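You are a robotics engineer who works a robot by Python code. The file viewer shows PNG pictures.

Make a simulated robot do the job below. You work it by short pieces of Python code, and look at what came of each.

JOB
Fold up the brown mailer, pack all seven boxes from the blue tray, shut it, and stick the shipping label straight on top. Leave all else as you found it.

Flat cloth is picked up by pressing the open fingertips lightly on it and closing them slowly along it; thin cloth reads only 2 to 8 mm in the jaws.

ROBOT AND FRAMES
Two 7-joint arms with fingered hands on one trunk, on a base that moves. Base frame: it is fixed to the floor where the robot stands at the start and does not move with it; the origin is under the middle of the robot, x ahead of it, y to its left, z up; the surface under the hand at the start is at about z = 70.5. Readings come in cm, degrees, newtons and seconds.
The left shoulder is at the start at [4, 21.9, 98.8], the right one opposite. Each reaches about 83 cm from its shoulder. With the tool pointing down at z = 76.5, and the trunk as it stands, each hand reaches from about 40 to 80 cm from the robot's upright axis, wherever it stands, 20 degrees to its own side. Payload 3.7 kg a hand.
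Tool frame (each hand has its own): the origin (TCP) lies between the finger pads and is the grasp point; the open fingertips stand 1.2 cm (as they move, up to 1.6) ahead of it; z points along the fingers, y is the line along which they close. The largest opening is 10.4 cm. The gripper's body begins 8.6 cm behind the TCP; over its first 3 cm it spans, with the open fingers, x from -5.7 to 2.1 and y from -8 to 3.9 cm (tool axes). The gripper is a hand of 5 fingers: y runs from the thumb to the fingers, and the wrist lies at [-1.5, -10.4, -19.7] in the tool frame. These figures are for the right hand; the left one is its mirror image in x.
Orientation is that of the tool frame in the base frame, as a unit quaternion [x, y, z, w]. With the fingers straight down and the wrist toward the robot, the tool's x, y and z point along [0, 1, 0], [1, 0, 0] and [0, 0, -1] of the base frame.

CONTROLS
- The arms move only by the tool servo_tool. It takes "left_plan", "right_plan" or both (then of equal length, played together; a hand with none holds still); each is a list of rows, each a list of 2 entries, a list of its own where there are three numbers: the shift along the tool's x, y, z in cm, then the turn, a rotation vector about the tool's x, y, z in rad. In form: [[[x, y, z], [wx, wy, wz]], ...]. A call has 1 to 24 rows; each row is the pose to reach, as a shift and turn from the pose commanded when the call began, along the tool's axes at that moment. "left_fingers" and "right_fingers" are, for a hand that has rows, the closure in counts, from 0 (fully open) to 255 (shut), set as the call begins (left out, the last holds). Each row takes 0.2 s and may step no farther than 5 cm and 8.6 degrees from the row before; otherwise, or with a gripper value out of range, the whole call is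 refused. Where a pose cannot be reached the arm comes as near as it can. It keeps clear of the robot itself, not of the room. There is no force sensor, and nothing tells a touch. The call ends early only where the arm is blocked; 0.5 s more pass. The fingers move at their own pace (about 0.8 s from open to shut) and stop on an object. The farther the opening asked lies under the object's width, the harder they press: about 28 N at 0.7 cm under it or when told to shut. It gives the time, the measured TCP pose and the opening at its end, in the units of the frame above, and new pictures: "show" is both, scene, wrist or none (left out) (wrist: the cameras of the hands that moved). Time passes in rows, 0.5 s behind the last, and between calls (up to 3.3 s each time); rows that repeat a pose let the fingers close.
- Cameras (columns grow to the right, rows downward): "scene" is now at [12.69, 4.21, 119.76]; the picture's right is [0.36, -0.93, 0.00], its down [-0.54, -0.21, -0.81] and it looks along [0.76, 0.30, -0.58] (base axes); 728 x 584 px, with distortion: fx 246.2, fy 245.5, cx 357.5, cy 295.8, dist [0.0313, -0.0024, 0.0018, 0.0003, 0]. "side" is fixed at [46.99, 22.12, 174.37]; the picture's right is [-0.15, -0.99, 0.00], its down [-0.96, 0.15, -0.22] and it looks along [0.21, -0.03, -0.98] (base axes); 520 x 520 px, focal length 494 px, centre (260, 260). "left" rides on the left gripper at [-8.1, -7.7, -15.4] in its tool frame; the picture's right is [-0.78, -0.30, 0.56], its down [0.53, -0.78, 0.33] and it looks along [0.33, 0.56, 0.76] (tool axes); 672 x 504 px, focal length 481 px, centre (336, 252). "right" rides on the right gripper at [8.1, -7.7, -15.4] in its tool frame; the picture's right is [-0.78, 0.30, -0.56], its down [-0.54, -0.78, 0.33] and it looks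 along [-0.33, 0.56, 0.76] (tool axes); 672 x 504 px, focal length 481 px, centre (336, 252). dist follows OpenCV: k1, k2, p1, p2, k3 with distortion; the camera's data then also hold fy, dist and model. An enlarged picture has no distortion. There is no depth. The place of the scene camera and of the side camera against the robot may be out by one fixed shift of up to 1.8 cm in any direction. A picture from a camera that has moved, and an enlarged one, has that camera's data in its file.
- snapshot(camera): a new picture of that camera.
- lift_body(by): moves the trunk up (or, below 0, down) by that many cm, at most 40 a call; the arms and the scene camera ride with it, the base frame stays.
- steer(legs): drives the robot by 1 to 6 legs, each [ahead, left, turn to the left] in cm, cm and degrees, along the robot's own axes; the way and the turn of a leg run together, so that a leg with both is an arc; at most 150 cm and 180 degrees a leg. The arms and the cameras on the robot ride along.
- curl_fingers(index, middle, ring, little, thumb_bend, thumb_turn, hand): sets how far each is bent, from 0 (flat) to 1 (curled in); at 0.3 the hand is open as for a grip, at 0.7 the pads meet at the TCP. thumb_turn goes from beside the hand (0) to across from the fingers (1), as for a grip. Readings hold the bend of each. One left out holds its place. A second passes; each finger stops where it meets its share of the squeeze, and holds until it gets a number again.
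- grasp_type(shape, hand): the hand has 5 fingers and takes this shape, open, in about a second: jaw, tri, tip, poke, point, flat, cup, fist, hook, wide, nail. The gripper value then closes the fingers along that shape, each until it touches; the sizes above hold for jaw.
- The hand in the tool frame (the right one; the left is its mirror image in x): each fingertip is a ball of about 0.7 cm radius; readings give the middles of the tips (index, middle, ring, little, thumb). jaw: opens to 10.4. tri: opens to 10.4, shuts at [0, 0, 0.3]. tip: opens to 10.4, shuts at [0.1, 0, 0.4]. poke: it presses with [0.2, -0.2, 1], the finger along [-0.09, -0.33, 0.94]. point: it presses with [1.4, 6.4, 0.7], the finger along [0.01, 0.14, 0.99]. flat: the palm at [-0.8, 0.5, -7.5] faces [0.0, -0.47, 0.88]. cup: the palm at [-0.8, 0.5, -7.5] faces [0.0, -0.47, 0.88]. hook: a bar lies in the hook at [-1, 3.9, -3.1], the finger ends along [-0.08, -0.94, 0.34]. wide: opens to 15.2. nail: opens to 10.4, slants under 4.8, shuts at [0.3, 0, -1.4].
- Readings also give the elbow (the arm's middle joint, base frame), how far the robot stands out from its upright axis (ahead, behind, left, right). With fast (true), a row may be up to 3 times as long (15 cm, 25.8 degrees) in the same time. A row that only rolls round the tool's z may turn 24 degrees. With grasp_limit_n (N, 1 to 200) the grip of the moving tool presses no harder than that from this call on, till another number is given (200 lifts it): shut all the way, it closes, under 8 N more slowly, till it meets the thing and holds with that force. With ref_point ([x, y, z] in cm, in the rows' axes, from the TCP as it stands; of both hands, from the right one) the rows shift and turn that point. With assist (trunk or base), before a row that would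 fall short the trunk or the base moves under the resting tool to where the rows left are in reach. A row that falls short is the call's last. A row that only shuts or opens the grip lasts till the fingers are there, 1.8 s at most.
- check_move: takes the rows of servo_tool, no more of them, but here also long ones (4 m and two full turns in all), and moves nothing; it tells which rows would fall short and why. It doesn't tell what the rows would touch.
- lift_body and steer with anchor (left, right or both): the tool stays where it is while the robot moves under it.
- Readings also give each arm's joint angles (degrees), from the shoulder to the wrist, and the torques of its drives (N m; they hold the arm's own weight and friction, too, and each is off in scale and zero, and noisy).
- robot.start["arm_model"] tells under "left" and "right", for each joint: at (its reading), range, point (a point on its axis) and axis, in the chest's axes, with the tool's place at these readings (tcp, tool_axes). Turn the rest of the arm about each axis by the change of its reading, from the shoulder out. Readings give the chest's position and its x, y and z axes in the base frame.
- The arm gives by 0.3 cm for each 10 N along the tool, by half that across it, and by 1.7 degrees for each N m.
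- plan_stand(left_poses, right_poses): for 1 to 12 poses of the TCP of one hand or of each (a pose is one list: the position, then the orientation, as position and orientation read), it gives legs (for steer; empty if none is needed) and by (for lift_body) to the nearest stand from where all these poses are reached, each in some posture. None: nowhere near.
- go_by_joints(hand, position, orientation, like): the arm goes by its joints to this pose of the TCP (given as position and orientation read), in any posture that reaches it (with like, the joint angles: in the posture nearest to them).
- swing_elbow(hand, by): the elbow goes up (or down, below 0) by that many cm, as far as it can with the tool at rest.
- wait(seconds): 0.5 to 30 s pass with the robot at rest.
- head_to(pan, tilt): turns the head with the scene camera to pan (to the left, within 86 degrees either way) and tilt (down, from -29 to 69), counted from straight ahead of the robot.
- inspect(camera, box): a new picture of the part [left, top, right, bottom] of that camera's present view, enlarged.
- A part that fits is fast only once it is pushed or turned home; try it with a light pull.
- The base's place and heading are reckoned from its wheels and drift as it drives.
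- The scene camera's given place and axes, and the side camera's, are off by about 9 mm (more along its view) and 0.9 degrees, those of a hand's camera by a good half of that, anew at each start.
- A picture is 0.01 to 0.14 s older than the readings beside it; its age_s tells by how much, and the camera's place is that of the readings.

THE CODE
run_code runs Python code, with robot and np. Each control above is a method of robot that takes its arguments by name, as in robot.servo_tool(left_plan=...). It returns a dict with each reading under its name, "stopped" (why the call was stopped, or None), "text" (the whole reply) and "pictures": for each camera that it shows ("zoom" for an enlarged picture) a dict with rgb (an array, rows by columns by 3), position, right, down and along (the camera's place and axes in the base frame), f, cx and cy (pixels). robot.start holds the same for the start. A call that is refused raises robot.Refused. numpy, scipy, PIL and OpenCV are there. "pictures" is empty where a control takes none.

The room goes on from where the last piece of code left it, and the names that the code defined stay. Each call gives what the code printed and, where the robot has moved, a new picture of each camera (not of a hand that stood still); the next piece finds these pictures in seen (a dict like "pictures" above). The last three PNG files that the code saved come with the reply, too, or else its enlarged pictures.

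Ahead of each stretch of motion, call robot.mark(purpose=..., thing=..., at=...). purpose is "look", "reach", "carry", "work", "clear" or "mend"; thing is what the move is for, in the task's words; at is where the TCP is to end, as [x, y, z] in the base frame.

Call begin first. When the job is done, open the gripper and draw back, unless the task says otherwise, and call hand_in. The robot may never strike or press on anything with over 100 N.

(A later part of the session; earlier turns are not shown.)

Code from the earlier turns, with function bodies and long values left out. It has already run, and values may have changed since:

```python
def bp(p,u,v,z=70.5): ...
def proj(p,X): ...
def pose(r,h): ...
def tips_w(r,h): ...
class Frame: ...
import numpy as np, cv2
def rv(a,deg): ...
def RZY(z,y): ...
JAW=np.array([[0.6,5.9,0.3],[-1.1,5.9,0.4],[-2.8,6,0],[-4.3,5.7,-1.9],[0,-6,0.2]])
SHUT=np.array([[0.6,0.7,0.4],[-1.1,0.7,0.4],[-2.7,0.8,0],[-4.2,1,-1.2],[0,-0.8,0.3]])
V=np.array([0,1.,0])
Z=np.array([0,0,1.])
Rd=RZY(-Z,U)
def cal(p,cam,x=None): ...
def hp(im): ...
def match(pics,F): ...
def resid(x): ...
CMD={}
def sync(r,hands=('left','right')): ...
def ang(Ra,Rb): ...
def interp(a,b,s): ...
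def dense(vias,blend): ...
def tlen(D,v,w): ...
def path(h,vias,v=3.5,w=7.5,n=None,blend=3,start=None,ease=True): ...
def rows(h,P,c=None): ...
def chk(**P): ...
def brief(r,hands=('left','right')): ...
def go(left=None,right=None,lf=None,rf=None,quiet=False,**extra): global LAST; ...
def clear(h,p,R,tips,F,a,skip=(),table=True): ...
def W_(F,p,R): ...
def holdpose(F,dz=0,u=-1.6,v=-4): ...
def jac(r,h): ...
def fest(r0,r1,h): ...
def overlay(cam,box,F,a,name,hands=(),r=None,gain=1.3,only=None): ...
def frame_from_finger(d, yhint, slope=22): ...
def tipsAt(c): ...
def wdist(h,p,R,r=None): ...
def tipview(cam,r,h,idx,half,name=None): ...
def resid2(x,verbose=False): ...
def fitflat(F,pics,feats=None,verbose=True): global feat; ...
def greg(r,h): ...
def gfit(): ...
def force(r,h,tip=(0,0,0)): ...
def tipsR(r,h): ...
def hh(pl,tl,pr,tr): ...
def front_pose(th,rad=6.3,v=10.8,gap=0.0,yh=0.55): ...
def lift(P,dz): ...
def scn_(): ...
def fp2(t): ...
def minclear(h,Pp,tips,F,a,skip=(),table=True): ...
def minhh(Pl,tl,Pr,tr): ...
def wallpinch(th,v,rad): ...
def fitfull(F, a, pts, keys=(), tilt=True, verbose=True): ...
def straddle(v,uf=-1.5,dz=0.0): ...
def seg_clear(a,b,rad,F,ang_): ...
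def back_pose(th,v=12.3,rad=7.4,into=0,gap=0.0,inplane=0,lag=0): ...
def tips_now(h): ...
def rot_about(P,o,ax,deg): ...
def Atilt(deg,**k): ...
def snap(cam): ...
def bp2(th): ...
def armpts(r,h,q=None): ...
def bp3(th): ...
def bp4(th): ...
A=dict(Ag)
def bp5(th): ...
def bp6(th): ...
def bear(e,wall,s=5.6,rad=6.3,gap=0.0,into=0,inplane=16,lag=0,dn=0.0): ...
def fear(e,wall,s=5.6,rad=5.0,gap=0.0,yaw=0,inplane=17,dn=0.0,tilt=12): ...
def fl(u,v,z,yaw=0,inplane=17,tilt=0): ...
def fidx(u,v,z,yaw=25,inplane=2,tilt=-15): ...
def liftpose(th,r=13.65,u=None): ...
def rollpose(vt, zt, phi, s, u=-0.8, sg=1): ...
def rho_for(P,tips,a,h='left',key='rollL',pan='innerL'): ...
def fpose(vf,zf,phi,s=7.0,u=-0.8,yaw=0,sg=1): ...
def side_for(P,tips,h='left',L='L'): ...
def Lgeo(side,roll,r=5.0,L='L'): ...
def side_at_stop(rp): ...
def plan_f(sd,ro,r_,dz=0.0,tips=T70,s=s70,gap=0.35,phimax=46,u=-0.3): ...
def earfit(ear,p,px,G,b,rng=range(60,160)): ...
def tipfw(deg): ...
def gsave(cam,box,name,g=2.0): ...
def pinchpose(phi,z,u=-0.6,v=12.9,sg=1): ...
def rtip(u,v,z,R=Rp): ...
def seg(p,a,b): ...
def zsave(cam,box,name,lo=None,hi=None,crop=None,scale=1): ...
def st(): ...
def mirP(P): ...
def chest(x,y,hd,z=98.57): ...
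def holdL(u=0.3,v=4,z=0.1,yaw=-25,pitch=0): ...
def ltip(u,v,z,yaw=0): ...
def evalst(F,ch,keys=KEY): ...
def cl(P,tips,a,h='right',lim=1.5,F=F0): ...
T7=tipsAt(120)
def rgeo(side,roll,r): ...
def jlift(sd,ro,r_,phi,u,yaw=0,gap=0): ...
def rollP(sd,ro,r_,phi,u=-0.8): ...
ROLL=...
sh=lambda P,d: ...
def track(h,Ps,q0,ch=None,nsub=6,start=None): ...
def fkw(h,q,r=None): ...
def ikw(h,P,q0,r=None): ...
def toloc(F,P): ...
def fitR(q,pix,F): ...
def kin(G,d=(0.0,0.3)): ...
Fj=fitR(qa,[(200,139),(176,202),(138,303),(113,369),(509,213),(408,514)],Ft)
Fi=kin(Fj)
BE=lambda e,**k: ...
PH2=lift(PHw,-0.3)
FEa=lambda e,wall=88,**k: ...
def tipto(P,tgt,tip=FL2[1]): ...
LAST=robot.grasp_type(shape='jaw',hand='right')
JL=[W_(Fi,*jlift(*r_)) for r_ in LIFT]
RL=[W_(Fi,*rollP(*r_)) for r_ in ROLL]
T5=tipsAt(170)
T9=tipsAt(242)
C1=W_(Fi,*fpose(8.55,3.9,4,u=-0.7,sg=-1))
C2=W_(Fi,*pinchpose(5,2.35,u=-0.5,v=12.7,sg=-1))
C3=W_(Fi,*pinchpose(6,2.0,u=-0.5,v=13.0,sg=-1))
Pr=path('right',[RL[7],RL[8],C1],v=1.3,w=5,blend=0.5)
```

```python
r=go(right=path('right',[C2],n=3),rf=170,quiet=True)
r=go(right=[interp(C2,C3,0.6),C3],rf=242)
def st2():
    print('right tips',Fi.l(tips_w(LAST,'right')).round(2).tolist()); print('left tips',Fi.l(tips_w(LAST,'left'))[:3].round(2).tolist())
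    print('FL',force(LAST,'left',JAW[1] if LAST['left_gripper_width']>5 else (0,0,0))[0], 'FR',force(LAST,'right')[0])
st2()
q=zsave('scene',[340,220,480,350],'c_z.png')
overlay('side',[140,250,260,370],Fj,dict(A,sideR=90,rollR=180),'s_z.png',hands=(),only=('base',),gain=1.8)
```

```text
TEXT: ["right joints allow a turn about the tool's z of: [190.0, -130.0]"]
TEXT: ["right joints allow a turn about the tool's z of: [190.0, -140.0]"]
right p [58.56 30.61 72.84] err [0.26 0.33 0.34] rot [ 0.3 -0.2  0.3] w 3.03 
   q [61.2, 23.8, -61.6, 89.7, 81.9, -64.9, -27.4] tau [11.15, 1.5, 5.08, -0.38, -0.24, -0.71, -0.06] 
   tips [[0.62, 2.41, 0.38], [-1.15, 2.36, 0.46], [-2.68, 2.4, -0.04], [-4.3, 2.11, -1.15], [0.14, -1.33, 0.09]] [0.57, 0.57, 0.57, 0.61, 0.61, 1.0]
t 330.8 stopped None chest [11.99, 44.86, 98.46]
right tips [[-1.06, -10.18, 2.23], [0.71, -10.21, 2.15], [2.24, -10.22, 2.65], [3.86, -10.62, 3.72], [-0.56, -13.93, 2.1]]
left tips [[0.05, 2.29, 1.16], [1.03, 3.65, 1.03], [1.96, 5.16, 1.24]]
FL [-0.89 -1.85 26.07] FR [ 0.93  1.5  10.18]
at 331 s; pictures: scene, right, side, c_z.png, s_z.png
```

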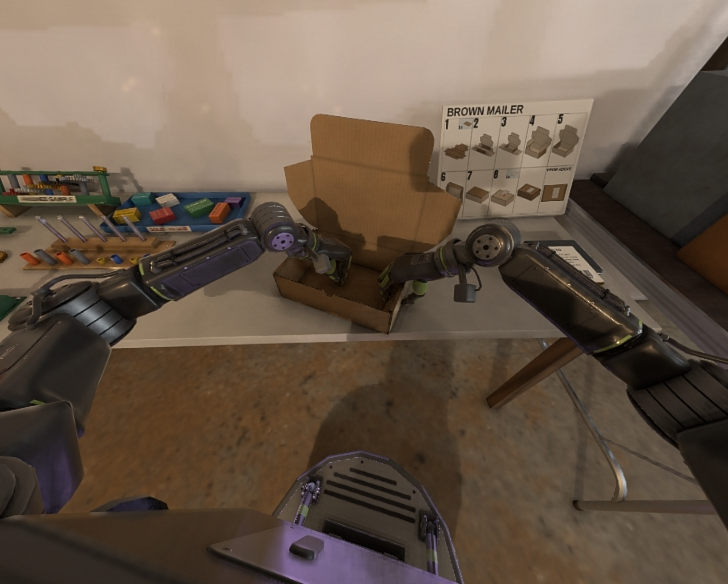

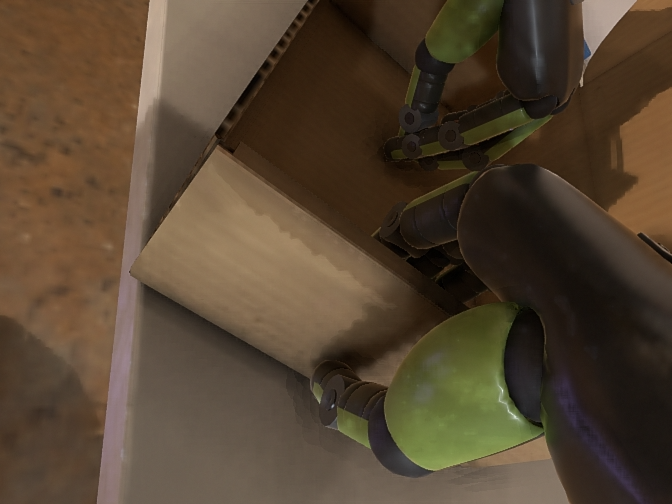

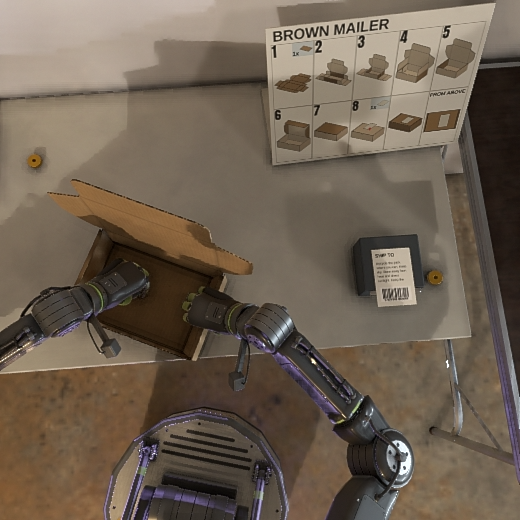

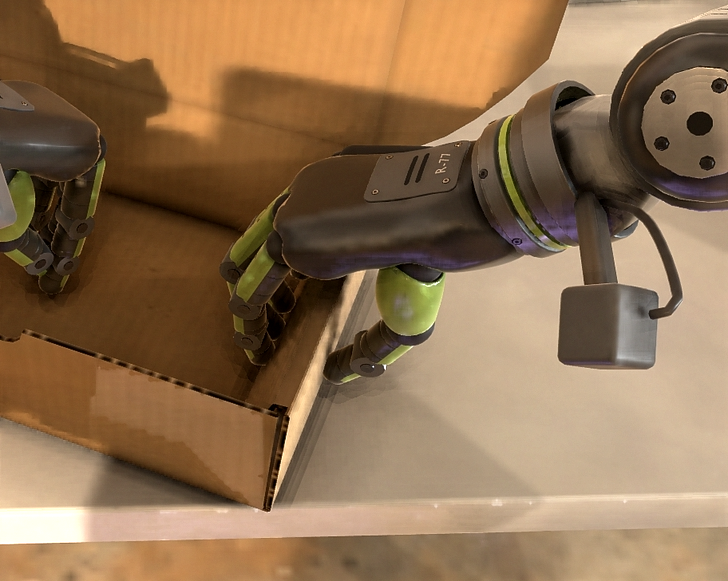

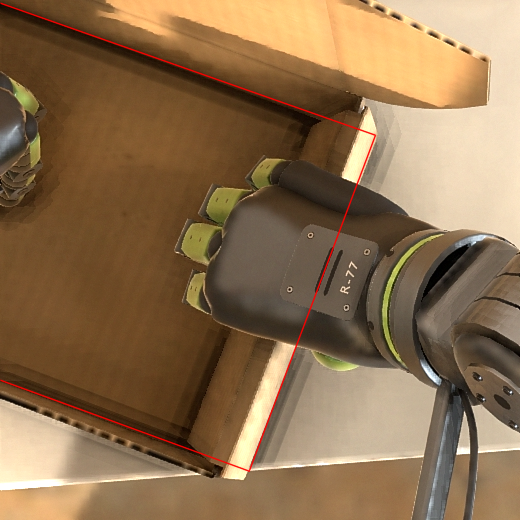

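```python
LAST=robot.wait(seconds=0.5); brief(LAST,('right',)); st2()
q=zsave('scene',[340,220,480,350],'c_z.png')
```

```text
right p [58.57 30.61 72.85] err [0.27 0.33 0.35] rot [ 0.3 -0.2  0.3] w 2.81 
   q [61.2, 23.8, -61.6, 89.6, 81.9, -64.9, -27.5] tau [11.5, 1.28, 4.84, -0.8, -0.3, -0.81, -0.04] 
   tips [[0.57, 2.28, 0.41], [-1.15, 2.36, 0.46], [-2.68, 2.34, 0.03], [-4.29, 2.05, -1.12], [0.07, -1.31, 0.04]] [0.57, 0.57, 0.58, 0.62, 0.62, 1.0]
t 331.3 stopped None chest [11.99, 44.86, 98.46]
right tips [[-1.0, -10.3, 2.2], [0.72, -10.21, 2.16], [2.25, -10.27, 2.58], [3.86, -10.68, 3.69], [-0.48, -13.91, 2.16]]
left tips [[0.05, 2.29, 1.16], [1.02, 3.64, 1.03], [1.95, 5.16, 1.25]]
FL [-0.68 -1.94 25.72] FR [ 1.01  1.79 10.48]
at 331 s; pictures: scene, side, c_z.png
```

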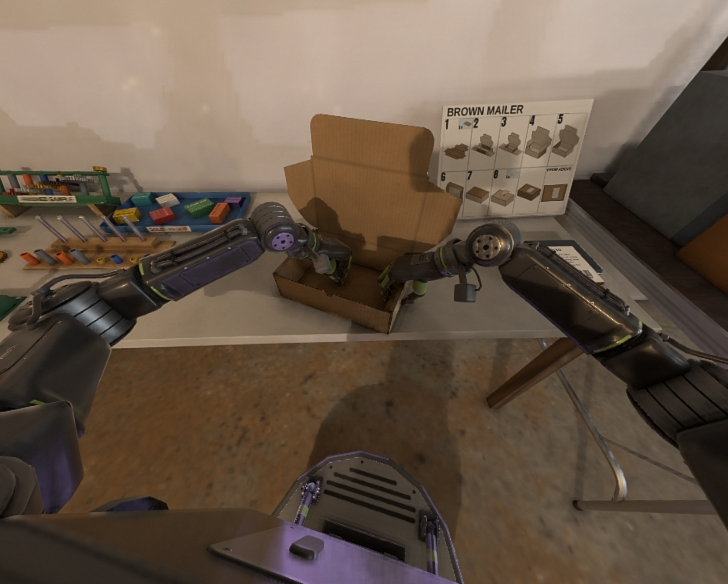

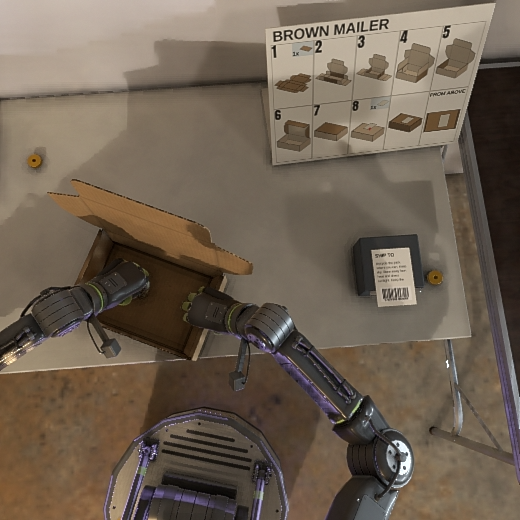

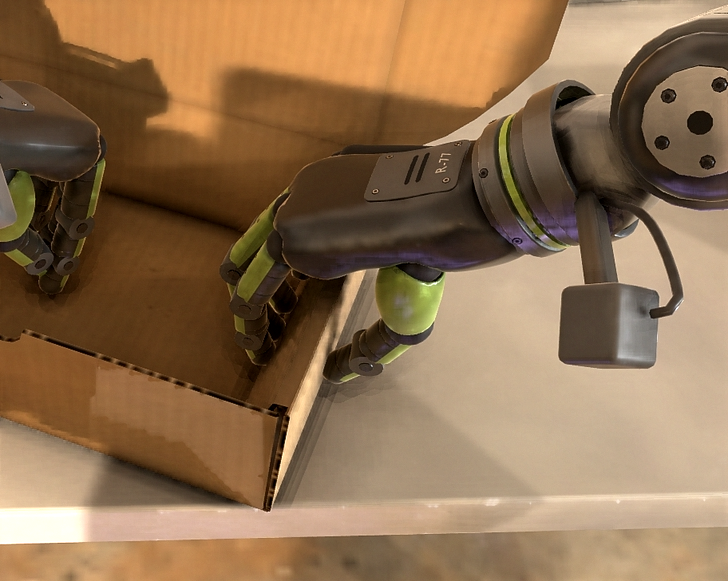

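```python
C4=W_(Fi,*pinchpose(5,2.25,u=-0.5,v=13.5,sg=-1))
r=go(right=[interp(C3,C4,0.5),C4,C4],rf=255); st2()
q=zsave('scene',[340,220,480,350],'c_z.png')
overlay('side',[140,250,260,370],Fj,dict(A,sideR=90,rollR=180),'s_z.png',hands=(),only=('base',),gain=1.8)
```

```text
TEXT: ["right joints allow a turn about the tool's z of: [190.0, -140.0]"]
right p [58.11 30.09 72.66] err [ 0.05  0.24 -0.09] rot [ 0.  -0.2  0.2] w 1.25 
   q [61.6, 24.4, -61.8, 90.1, 81.8, -66.0, -27.0] tau [14.38, -0.89, 7.44, 1.15, 0.31, 0.13, 0.2] 
   tips [[0.7, 1.27, 0.42], [-1.12, 1.44, 0.26], [-2.71, 1.49, -0.19], [-4.29, 1.48, -1.18], [0.06, -0.41, -0.01]] [0.66, 0.66, 0.65, 0.66, 0.67, 1.0]
t 333.3 stopped None chest [12.04, 44.83, 98.46]
right tips [[-1.27, -11.99, 1.85], [0.55, -11.83, 2.03], [2.13, -11.81, 2.49], [3.71, -11.91, 3.48], [-0.63, -13.7, 2.13]]
left tips [[-0.02, 2.3, 1.05], [1.07, 3.67, 1.05], [1.96, 5.19, 1.23]]
FL [-1.51 -0.57 26.48] FR [ 0.79 -0.2   3.65]
at 333 s; pictures: scene, right, side, c_z.png, s_z.png
```

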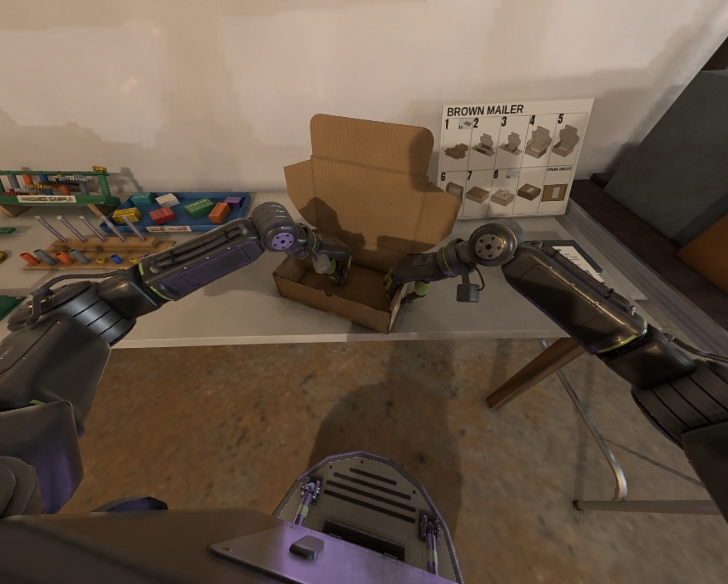

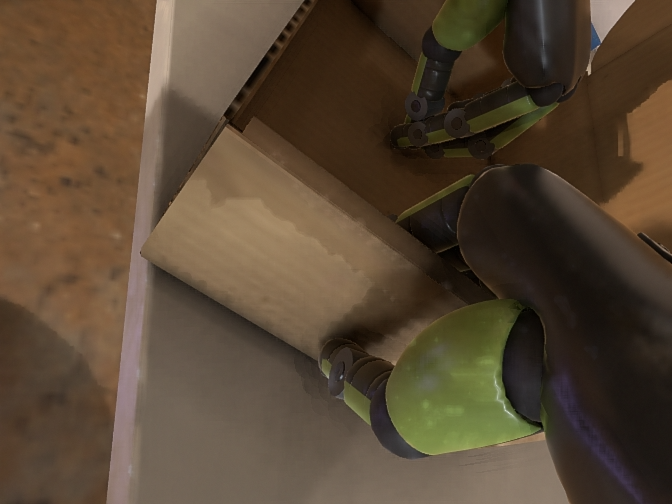

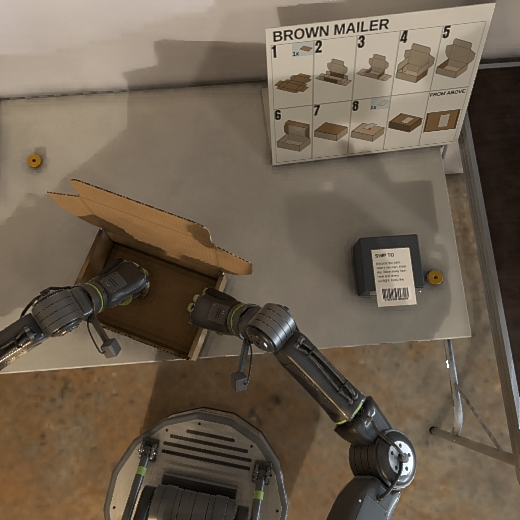

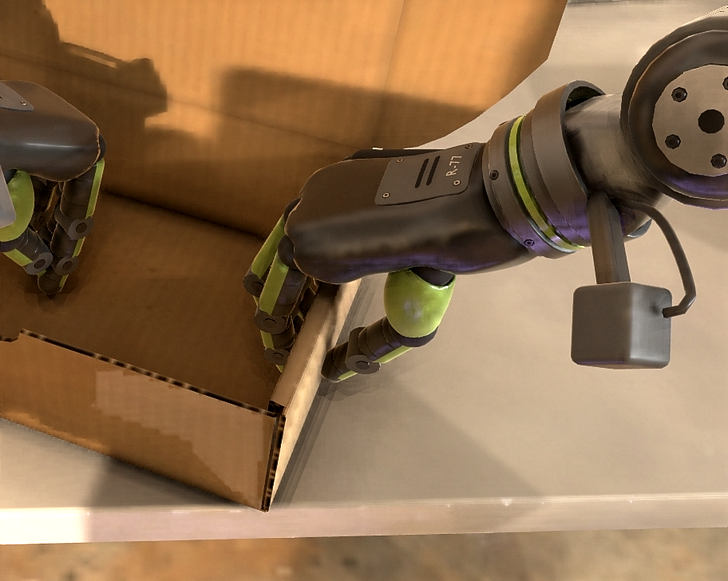

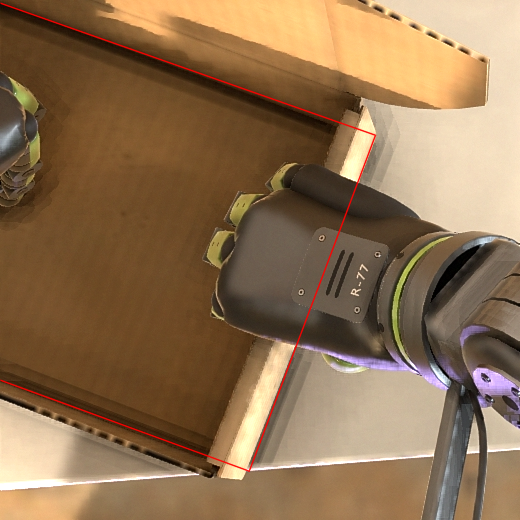

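```python
A.update(sideR=90,rollR=180,earFR=90,earBR=90)
Lp=lambda u,v,z,F=None,yaw=0: W_(F or Fi,*ltip(u,v,z,yaw))
La=lift(PH2,7.0); Lb=(Fi.w([-4,-2,13.5]),interp(PH2,Lp(-6.2,-12,11),0.5)[1]); Lc=Lp(-6.6,-11.8,11.3)
P1_=path('left',[La],n=3); P2_=path('left',[Lb,Lc],start=La,v=3,w=6,blend=2)
PRn=pose(LAST,'right')
print(len(P2_),minclear('left',P2_[:2],tipsAt(130),Fi,A),minclear('left',P2_[2:],JAW,Fi,A),minhh(P2_,JAW,[PRn],SHUT),hh(Lp(-5.8,-12.7,8.8),JAW,PRn,SHUT))
_=chk(left=P1_+P2_+[Lp(-6.5,-12.6,6.5)])
```

```text
10 {} {'front': (2.45, 'thumb', 0)} (1.3, 'index', 'palm', 7) (1.7, 'middleM', 'palm')
every row is in reach
left fingertips at the last pose, as now bent (base frame): [[46.9, 34.9, 77.3], [48.1, 36.2, 77.3], [49.1, 37.7, 77.5], [50.0, 38.9, 78.7], [47.8, 35.3, 77.6]]
at 333 s; pictures: scene, side
```

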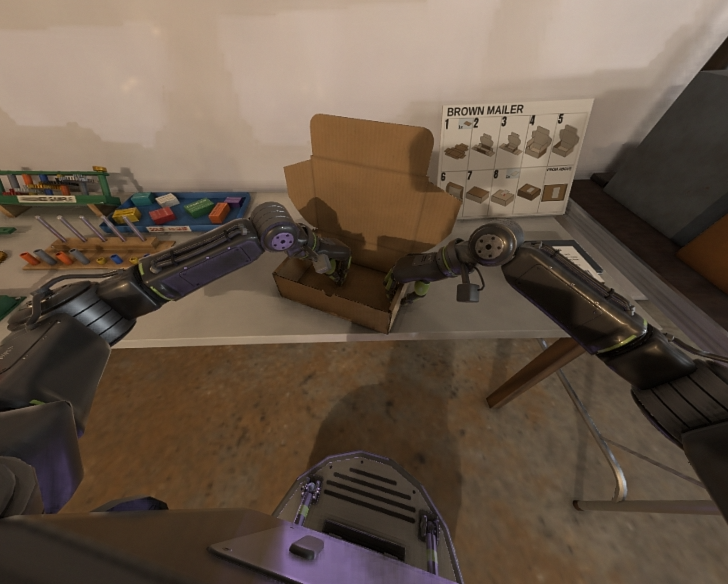

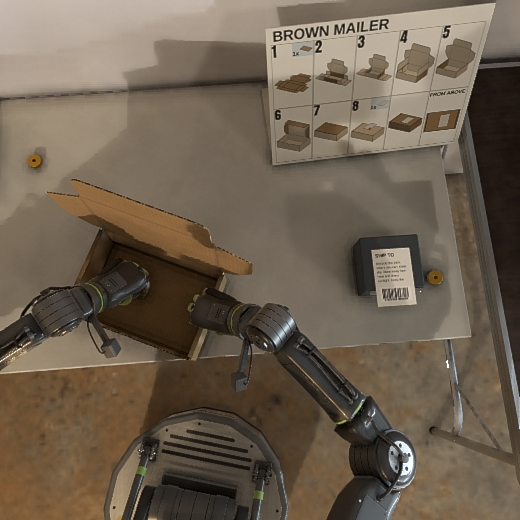

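```python
Lb=(Fi.w([-5.5,-2,13.8]),interp(PH2,Lp(-6.2,-12,11),0.55)[1]); Lc=Lp(-6.9,-11.5,10.8)
P2_=path('left',[Lb,Lc],start=La,v=3,w=6,blend=2); print(minhh(P2_,JAW,[PRn],SHUT),minclear('left',P2_[:2],tipsAt(130),Fi,A),minclear('left',P2_[2:],JAW,Fi,A))
robot.mark(purpose='reach',thing='top strip of the right wall of the mailer',at=list(np.round(Lc[0],1)))
r=go(right=[CMD['right']],rf=255,grasp_limit_n=12,quiet=True)
r=go(left=P1_,quiet=True)
r=go(left=P2_,lf=0); st2()
ql=zsave('left',[200,190,368,316],'l_z.png')
qa=zsave('side',[60,215,250,405],'s_z.png',0,200)
```

```text
(1.8, 'index', 'palm', 7) {} {'stripR': (2.04, 'index', 7), 'sideR': (2.04, 'index', 7), 'innerR': (2.08, 'index', 7), 'front': (2.14, 'thumb', 0), 'earFR': (2.24, 'index', 7)}
TEXT: ["right joints allow a turn about the tool's z of: [190.0, -140.0]"]
TEXT: ["left joints allow a turn about the tool's z of: [170.0, -160.0]"]
TEXT: ["left joints allow a turn about the tool's z of: [250.0, -120.0]"]
left p [47.71 36.49 81.73] err [-0.   -0.08  0.03] rot [-0.2  0.   0.2] w 9.87 
   q [82.7, 28.2, -75.3, 136.1, 55.5, -105.0, 89.4] tau [16.99, -1.07, 6.91, -0.12, -0.57, -0.11, 0.06] 
   tips [[-0.57, 5.89, 0.29], [1.12, 5.94, 0.33], [2.68, 5.94, 0.05], [4.18, 5.67, -1.75], [-0.03, -6.03, 0.18]] [0.3, 0.3, 0.3, 0.32, 0.34, 0.97]
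t 337.6 stopped None chest [12.19, 44.89, 98.4]
right tips [[-0.97, -12.09, 2.11], [0.76, -12.14, 2.21], [2.33, -12.04, 2.57], [3.87, -12.1, 3.68], [-0.43, -14.19, 2.18]]
left tips [[-6.87, -13.22, 10.95], [-6.83, -11.53, 10.9], [-6.84, -9.97, 11.18]]
FL [ 3.28 -2.61 -4.92] FR [-1.68 -2.74  9.86]
at 338 s; pictures: scene, left, side, l_z.png, s_z.png
```

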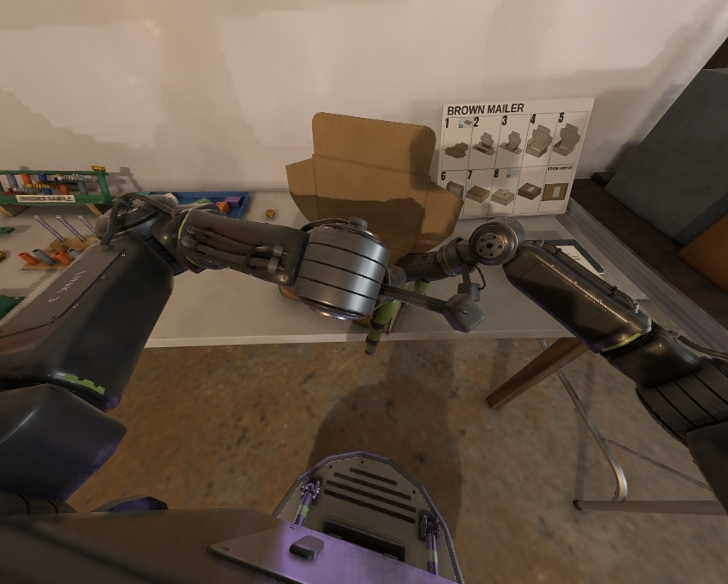

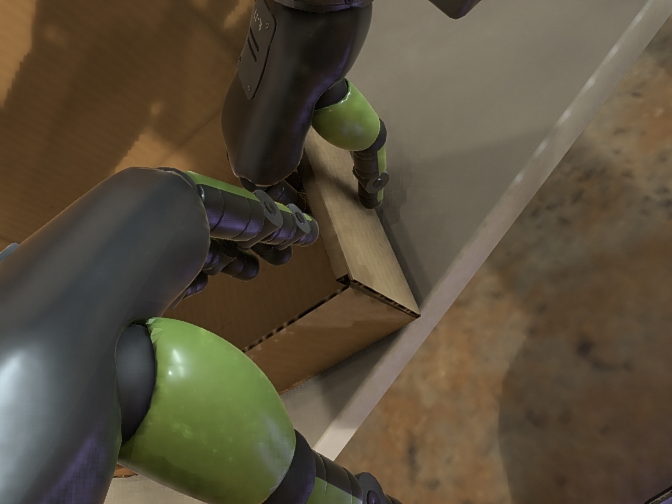

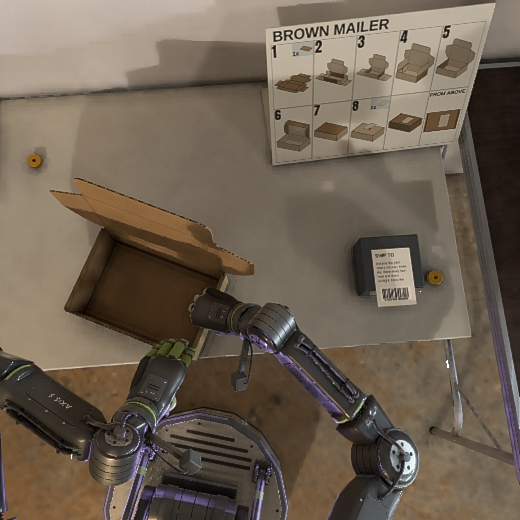

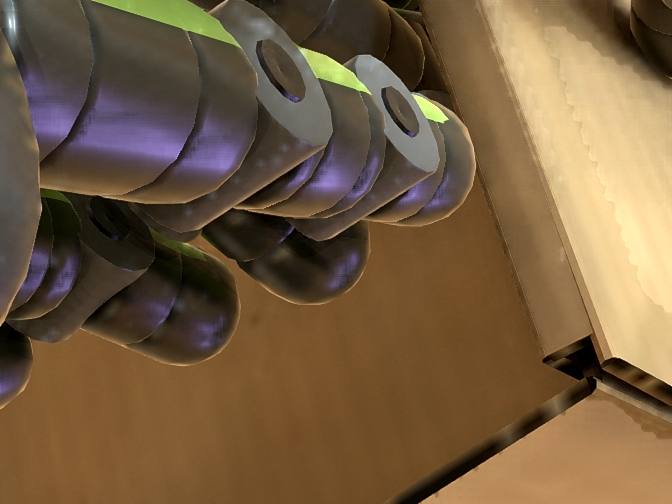

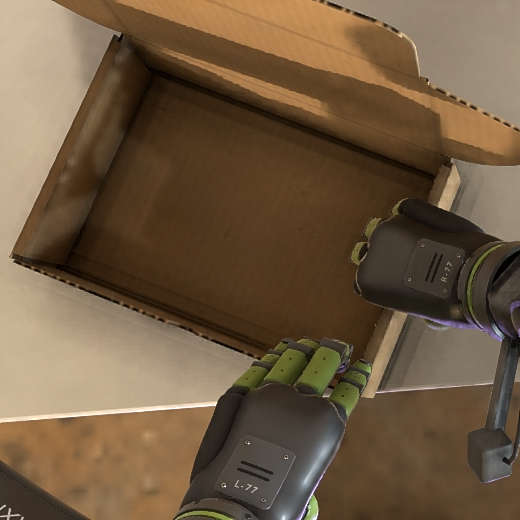

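```python
tw=tips_w(LAST,'left'); pr=proj(ql,tw[:3]); print(pr.round(0), 0.7*ql['f']/((tw[1]-ql['position'])@ql['along']))
offL=(np.array([[413,165],[310,244],[180,305]])-pr); print(offL); offL=offL.mean(0)
for nm,px,z in [('inner near',(545,361),8.33),('inner mid',(478,172),8.33),('inner far',(421,14),8.33),('outer near',(592,335),8.13),('outer far',(478,10),8.13),('front wall top end',(592,385),7.88)]:
    P=bp(ql,px[0]-offL[0],px[1]-offL[1],70.5+z); print(nm,Fi.l(P).round(2))
```

```text
[[418. 123.]
 [311. 200.]
 [200. 263.]] 59.167090249690474
[[ -4.63  42.39]
 [ -0.79  43.79]
 [-19.9   42.32]]
inner near [ -8.42 -12.79   8.33]
inner mid [ -5.36 -12.84   8.33]
inner far [ -2.44 -12.87   8.33]
outer near [ -8.35 -13.41   8.13]
outer far [ -2.84 -13.6    8.13]
front wall top end [ -8.79 -13.07   7.88]
at 338 s; pictures: none, as the robot has not moved
```

```python
Q1=Lp(-5.9,-12.6,9.9); Q2=Lp(-5.75,-12.76,9.1); Q3=Lp(-6.0,-12.72,8.0)
robot.mark(purpose='work',thing='right inner wall of the mailer: press its top down so the tabs click in',at=list(np.round(Q3[0],1)))
r=go(left=[interp(CMD['left'],Q1,0.6),Q1,Q2,interp(Q2,Q3,0.5),Q3]); st2()
ql=zsave('left',[230,215,342,299],'l_z.png')
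```

```text
TEXT: ["left joints allow a turn about the tool's z of: [250.0, -80.0]"]
left p [47.77 35.04 79.4 ] err [-0.15 -0.03  0.5 ] rot [-0.8 -1.3  0. ] w 9.8 
   q [83.8, 26.6, -82.6, 134.3, 50.4, -100.8, 92.1] tau [11.98, 0.07, 2.06, -0.46, 0.41, -0.27, 0.04] 
   tips [[-0.57, 5.89, 0.29], [1.08, 6.13, 0.28], [2.68, 5.94, 0.05], [4.3, 5.59, -1.89], [-0.03, -5.91, 0.16]] [0.3, 0.29, 0.3, 0.31, 0.34, 0.97]
t 339.1 stopped None chest [12.12, 44.91, 98.24]
right tips [[-1.08, -12.24, 1.98], [0.61, -12.38, 2.01], [2.21, -12.19, 2.45], [3.86, -12.41, 3.52], [-0.54, -14.34, 2.05]]
left tips [[-6.12, -14.48, 8.77], [-5.88, -12.83, 8.78], [-6.08, -11.23, 9.0]]
FL [-2.42  0.11  9.61] FR [-1.85 -3.16  9.37]
at 339 s; pictures: scene, left, side, l_z.png
```

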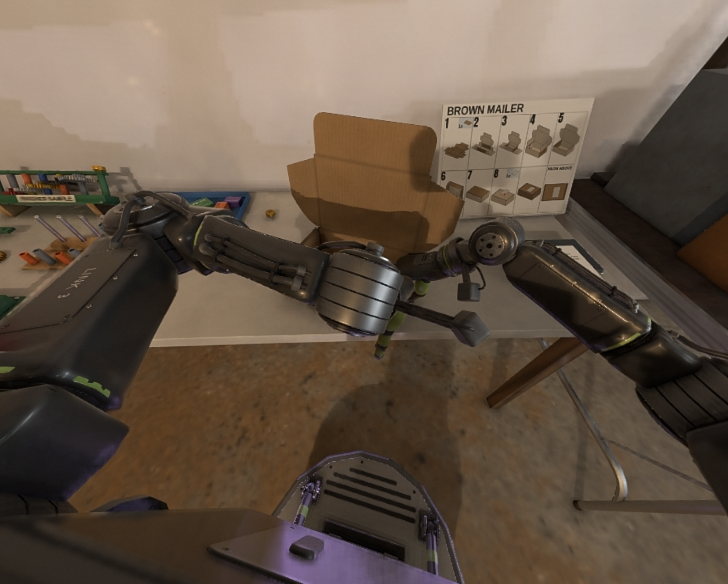

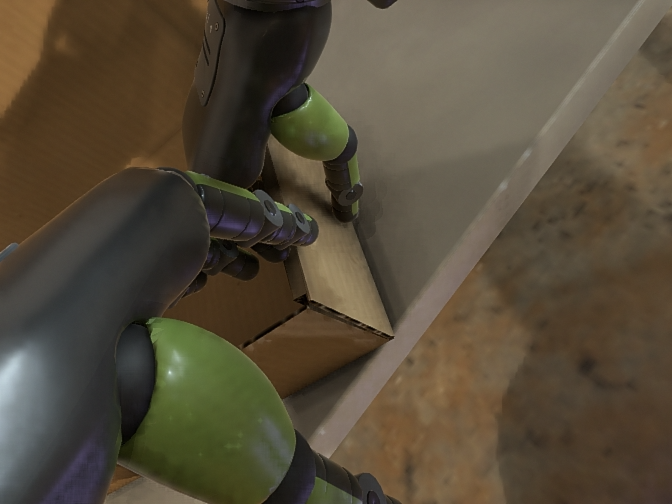

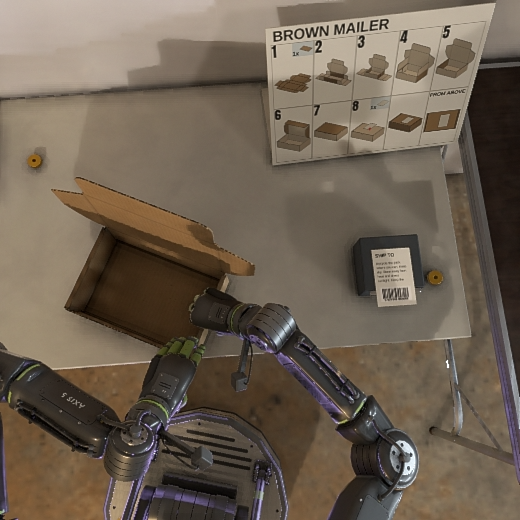

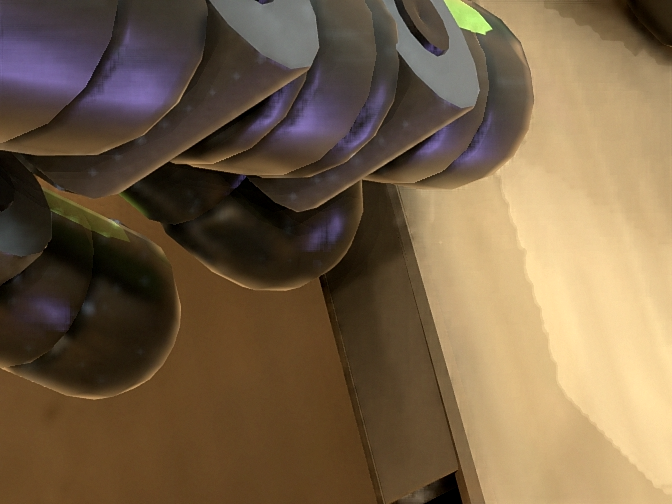

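```python
Q4=Lp(-6.55,-12.7,6.7)
r=go(left=[interp(Q3,Q4,0.5),Q4]); st2()
ql=zsave('left',[240,235,352,319],'l_z.png')
q=zsave('side',[160,260,260,360],'s_z.png',0,160)
```

```text
TEXT: ["left joints allow a turn about the tool's z of: [250.0, -80.0]"]
left p [47.49 35.07 79.21] err [ 0.04 -0.28  1.61] rot [-1.9 -3.5 -0. ] w 9.84 
   q [82.9, 26.4, -84.3, 136.4, 46.3, -101.7, 93.9] tau [3.46, 0.55, -4.08, -1.65, 2.26, -0.03, 0.03] 
   tips [[-0.57, 5.89, 0.29], [1.18, 6.35, 0.2], [2.68, 5.94, 0.05], [4.3, 5.59, -1.89], [-0.03, -5.91, 0.16]] [0.3, 0.27, 0.3, 0.31, 0.34, 0.97]
t 340.0 stopped None chest [12.1, 44.98, 98.27]
right tips [[-1.12, -12.27, 1.93], [0.58, -12.32, 1.93], [2.18, -12.22, 2.39], [3.82, -12.44, 3.47], [-0.49, -14.31, 2.0]]
left tips [[-6.38, -14.6, 8.83], [-5.93, -12.85, 8.96], [-6.35, -11.35, 9.08]]
FL [-8.27  4.34 28.74] FR [ 0.53 -2.87  5.63]
at 340 s; pictures: scene, left, side, l_z.png, s_z.png
```

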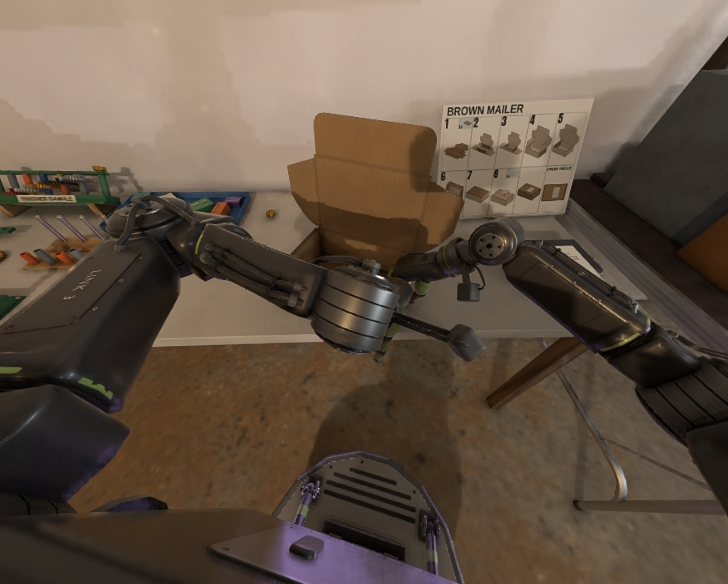

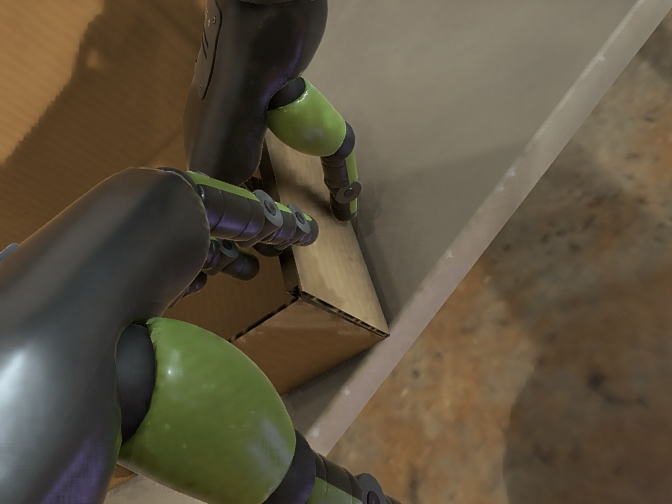

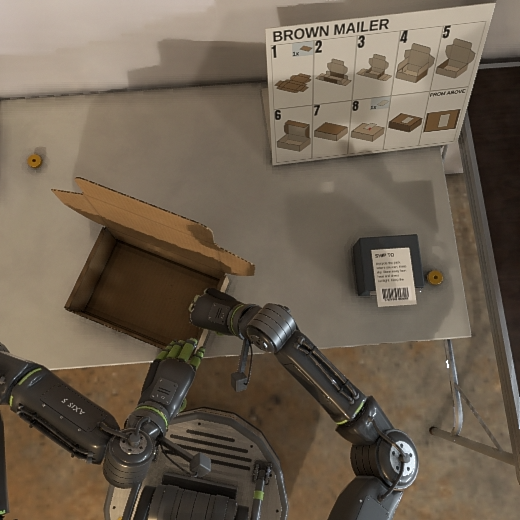

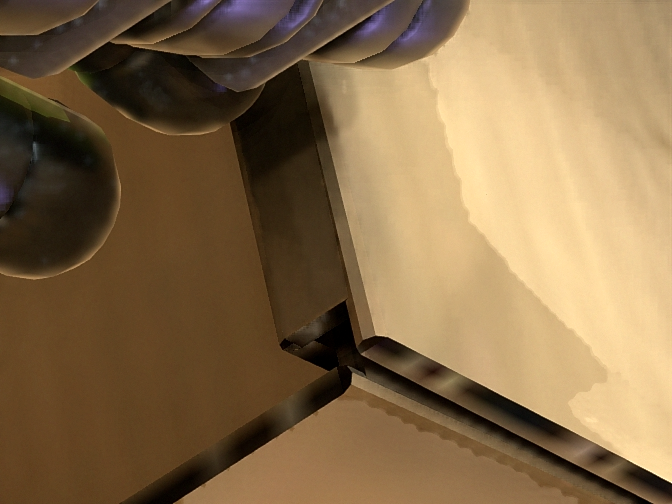

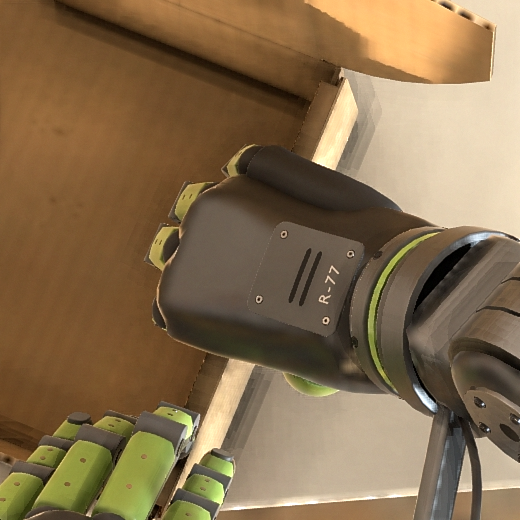

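```python
Q5=Lp(-6.1,-12.7,8.2); Q6=Lp(-6.0,-12.6,9.6); Q7=Lp(-7.0,-11.0,12.0)
robot.mark(purpose='clear',thing='right wall of the mailer',at=list(np.round(Q7[0],1)))
r=go(right=[CMD['right']]*5,left=[CMD['left'],Q5,Q6,interp(Q6,Q7,0.5),Q7],rf=195,grasp_limit_n=200); st2()
ql=zsave('left',[260,180,428,306],'l_z.png')
q=zsave('side',[160,260,260,360],'s_z.png',0,160)
```

```text
TEXT: ["left joints allow a turn about the tool's z of: [250.0, -130.0]", "right joints allow a turn about the tool's z of: [80.0, -140.0]"]
left p [47.82 37.02 82.95] err [-0.05 -0.04  0.05] rot [-0.1  0.1  0. ] w 9.84 
   q [90.0, 30.4, -79.9, 136.6, 59.8, -100.1, 91.9] tau [17.28, -0.7, 6.62, -0.55, -0.66, -0.07, 0.02] 
   tips [[-0.57, 5.89, 0.29], [1.03, 5.89, 0.44], [2.68, 5.94, 0.05], [4.3, 5.59, -1.89], [-0.03, -5.91, 0.16]] [0.3, 0.3, 0.3, 0.31, 0.34, 0.97]
right p [58.11 29.86 72.83] err [0.05 0.01 0.08] rot [-0.   0.1  0.1] w 2.51 
   q [62.2, 25.1, -63.0, 90.8, 82.3, -65.1, -26.4] tau [13.53, -1.82, 6.93, 0.99, 0.17, 0.76, 0.03] 
   tips [[0.61, 1.94, 0.38], [-1.13, 1.95, 0.31], [-2.81, 1.98, 0.0], [-4.25, 2.21, -1.25], [-0.02, -1.95, 0.33]] [0.6, 0.61, 0.61, 0.61, 0.6, 1.0]
t 342.7 stopped None chest [12.18, 44.94, 98.61]
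right tips [[-1.07, -11.53, 2.12], [0.67, -11.52, 2.19], [2.35, -11.51, 2.5], [3.79, -11.39, 3.76], [-0.44, -15.4, 1.83]]
left tips [[-7.03, -12.72, 12.15], [-7.04, -11.12, 12.0], [-6.99, -9.47, 12.39]]
FL [ 3.08 -2.29 -4.85] FR [-2.74 -3.22  6.52]
at 343 s; pictures: scene, right, left, side, l_z.png, s_z.png
```

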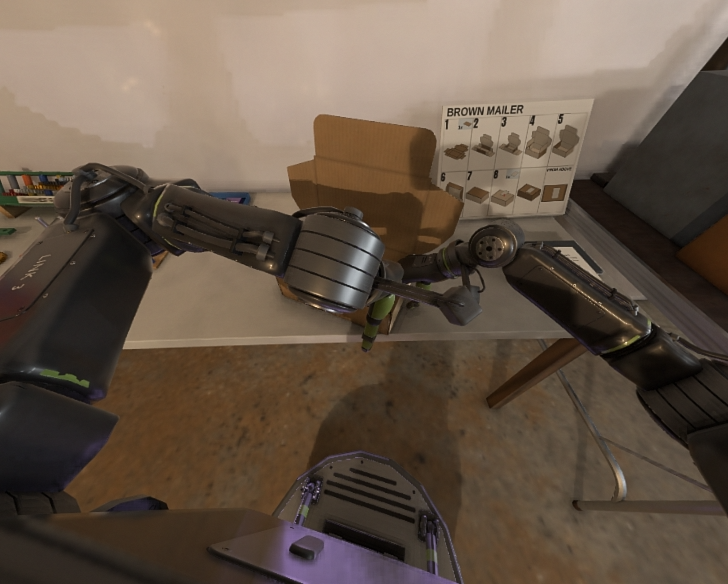

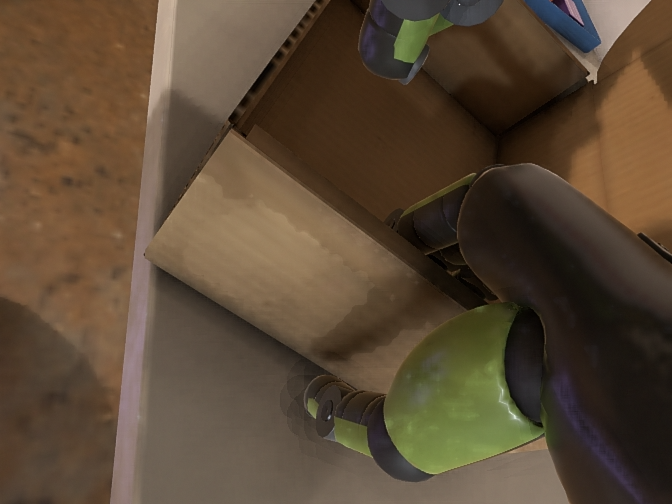

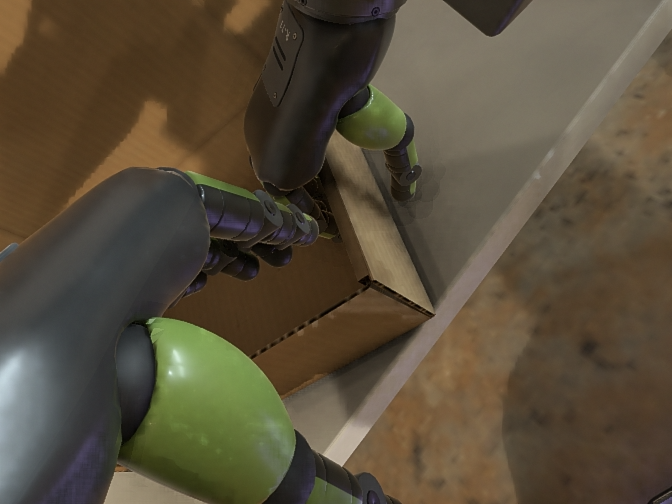

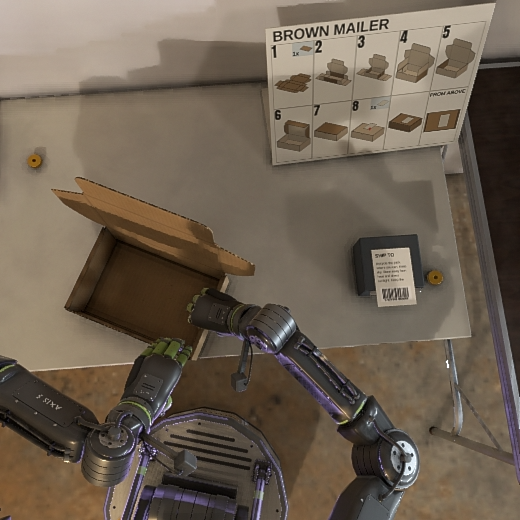

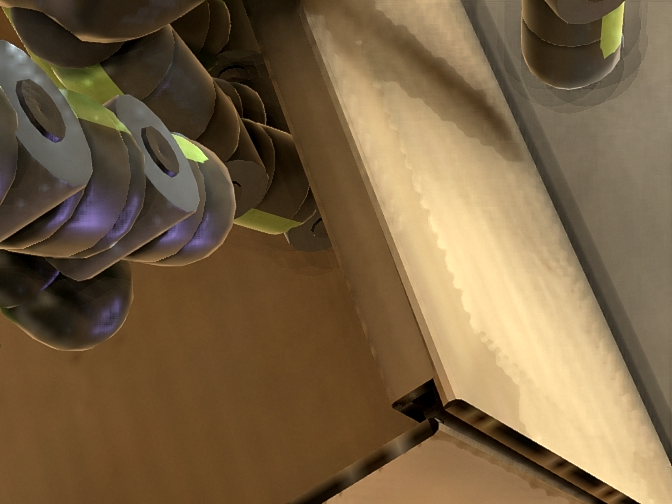

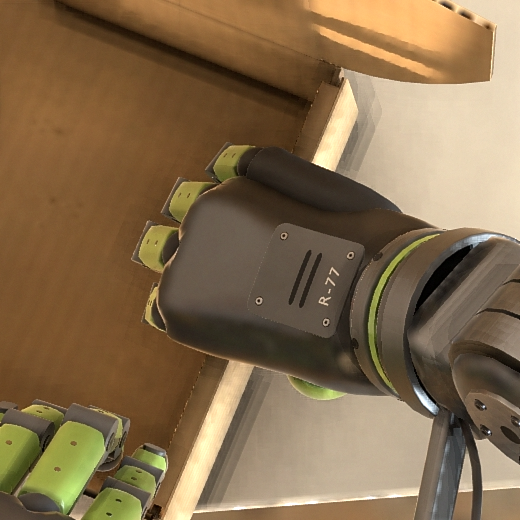

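```python
ps=cal(seen['scene'],'scene'); print(ps['position'])
for n,px,z in [('tray RN',(238,230),71),('tray RF',(250,192),73),('tray LN',(100,228),72),('tray LF',(125,193),73),('yellow',(128,213),73.5),('teal',(142,197),73.5),('white',(167,199),73.5),('red',(162,213),73.5),('green',(200,205),73.5),('orange',(220,208),74),('purple',(235,199),73.5),('rack RN',(157,267),71.5),('rack RF',(175,240),71.5),('rack LN',(22,268),71.5),('nut',(270,214),71)]:
    print(n,bp(ps,*px,z).round(1))
print(LAST['text'][-330:])
```

```text
[ 23.92  43.36 116.36]
tray RN [92.  73.2 71. ]
tray RF [111.7  72.3  73. ]
tray LN [ 95.  112.3  72. ]
tray LF [114.1 113.6  73. ]
yellow [100.1 106.1  73.5]
teal [109.9 106.3  73.5]
white [108.   97.9  73.5]
red [99.4 96.2 73.5]
green [103.3  86.3  73.5]
orange [100.   79.1  74. ]
purple [106.3  76.   73.5]
rack RN [76.5 90.  71.5]
rack RF [87.9 89.6 71.5]
rack LN [ 79.3 122.1  71.5]
nut [100.2  64.6  71. ]
ow a turn about the tool's z of: [80.0, -140.0]
trunk travel left (down, up): [-22.1, 25.0]
robot x, y, heading: [11.91, 45.07, -19.6]
stands out: [54.7, 42.8, 42.7, 41.3]
chest position: [12.18, 44.94, 98.61]
chest axes: [[0.9412, -0.3379, -0.0017], [0.3379, 0.9412, -0.0001], [0.0016, -0.0005, 1.0]]
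head pan, tilt: [14.1, 50.1]
at 343 s; pictures: none, as the robot has not moved
```

```python
Bnow=Frame(11.91,45.07,-19.6,0); Bnew=Frame(34,67,-28,0)
def ride(P,Bf=Bnew,Bt=Bnow): return W_(Bt,*toloc(Bf,P))
Ft=Frame(69,47,-28.7)
R1=(CMD['right'][0]+[4,5.5,0],CMD['right'][1])
Lready=(np.array([86,100,93.]),rv(Z,5)@rv([0,1,0],-25)@Rd); Lr=ride(Lready); print(Lr[0].round(1))
def wingpose(w,hw,alpha,sg,d=11.5,h=4.6,pitch=40,back=0):
    # lid open angle alpha; wing angle w; hand angle hw about the wing crease; sg=+1 left,-1 right
    a=np.radians(alpha); e1=np.array([-np.cos(a),0,np.sin(a)]); n=np.array([-np.sin(a),0,-np.cos(a)]); vv=sg*V
    H=np.array([8.65+7.9*np.cos(np.radians(A['back'])),0,0.13+7.9*np.sin(np.radians(A['back']))])
    dw=lambda x: vv*np.cos(np.radians(x))+n*np.sin(np.radians(x)); no=lambda x: vv*np.sin(np.radians(x))-n*np.cos(np.radians(x))
    z=-dw(hw)*np.cos(np.radians(pitch))-e1*np.sin(np.radians(pitch)); R=RZY(z,no(hw))
    return H+e1*d+vv*12.25+dw(w)*h-z*(0.3+back),R
Rpark=W_(Ft,*wingpose(0,0,94,-1,back=12)); Rpark=(Rpark[0]+Ft.R@[-8,0,-3],Rpark[1]); Rr=ride(Rpark); print(Rpark[0].round(1),Rr[0].round(1),wdist('right',*Rr),wdist('left',*Lr))
PRa=[CMD['right']]*2+path('right',[R1],v=1.6)
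PRb=path('right',[lift(R1,9.5),(R1[0]+[-7,-8,15],interp(R1,Rr,0.3)[1]),Rr],start=R1,v=3.5,blend=2.5)
PLall=path('left',[lift(CMD['left'],4),(np.array([46,60,91.]),interp(CMD['left'],Lr,0.45)[1]),Lr],n=len(PRa)+len(PRb),blend=4)
print(len(PRa),len(PRb),minclear('right',PRb,tipsAt(195),Ft,A),minclear('left',PLall,JAW,Ft,A),minhh(PLall,JAW,PRa+PRb,SHUT))
_=chk(left=PLall,right=PRa+PRb)
```

```text
[58.5 85.3 93. ]
[58.6 22.7 94.9] [42.7  4.9 94.9] 36.761928813995404 26.768143051879115
8 17 {'innerR': (0.31, 'index', 0), 'stripR': (0.37, 'little', 1), 'earFR': (0.61, 'index', 0), 'earBR': (0.62, 'middle', 0), 'sideR': (0.91, 'index', 0)} {} (4.0, 'index', 'palm', 0)
left hand would fall short: row 5, 6, 7, 8, 9, 10, 11, 12, 13, 14, 15, 16, 17, 18, 19, 20, 21, 22, 23, 24 (row 5: joint 4 at its end (1 is at the shoulder); short by 1.1 cm and 1.0 degrees; another posture of the arm reaches the last pose; with assist the robot looks for a place from which the rows are in reach)
left fingertips at the last pose, as now bent (base frame): [[63.9, 86.0, 95.3], [63.6, 87.6, 95.3], [63.1, 89.2, 95.7], [61.6, 90.5, 97.2], [53.2, 84.1, 90.5]]
right fingertips at the last pose, as now bent (base frame): [[44.8, 4.9, 94.9], [44.3, 3.9, 93.6], [43.8, 2.5, 92.6], [43.4, 0.7, 92.3], [40.9, 5.8, 94.8]]
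at 343 s; pictures: scene, side
```

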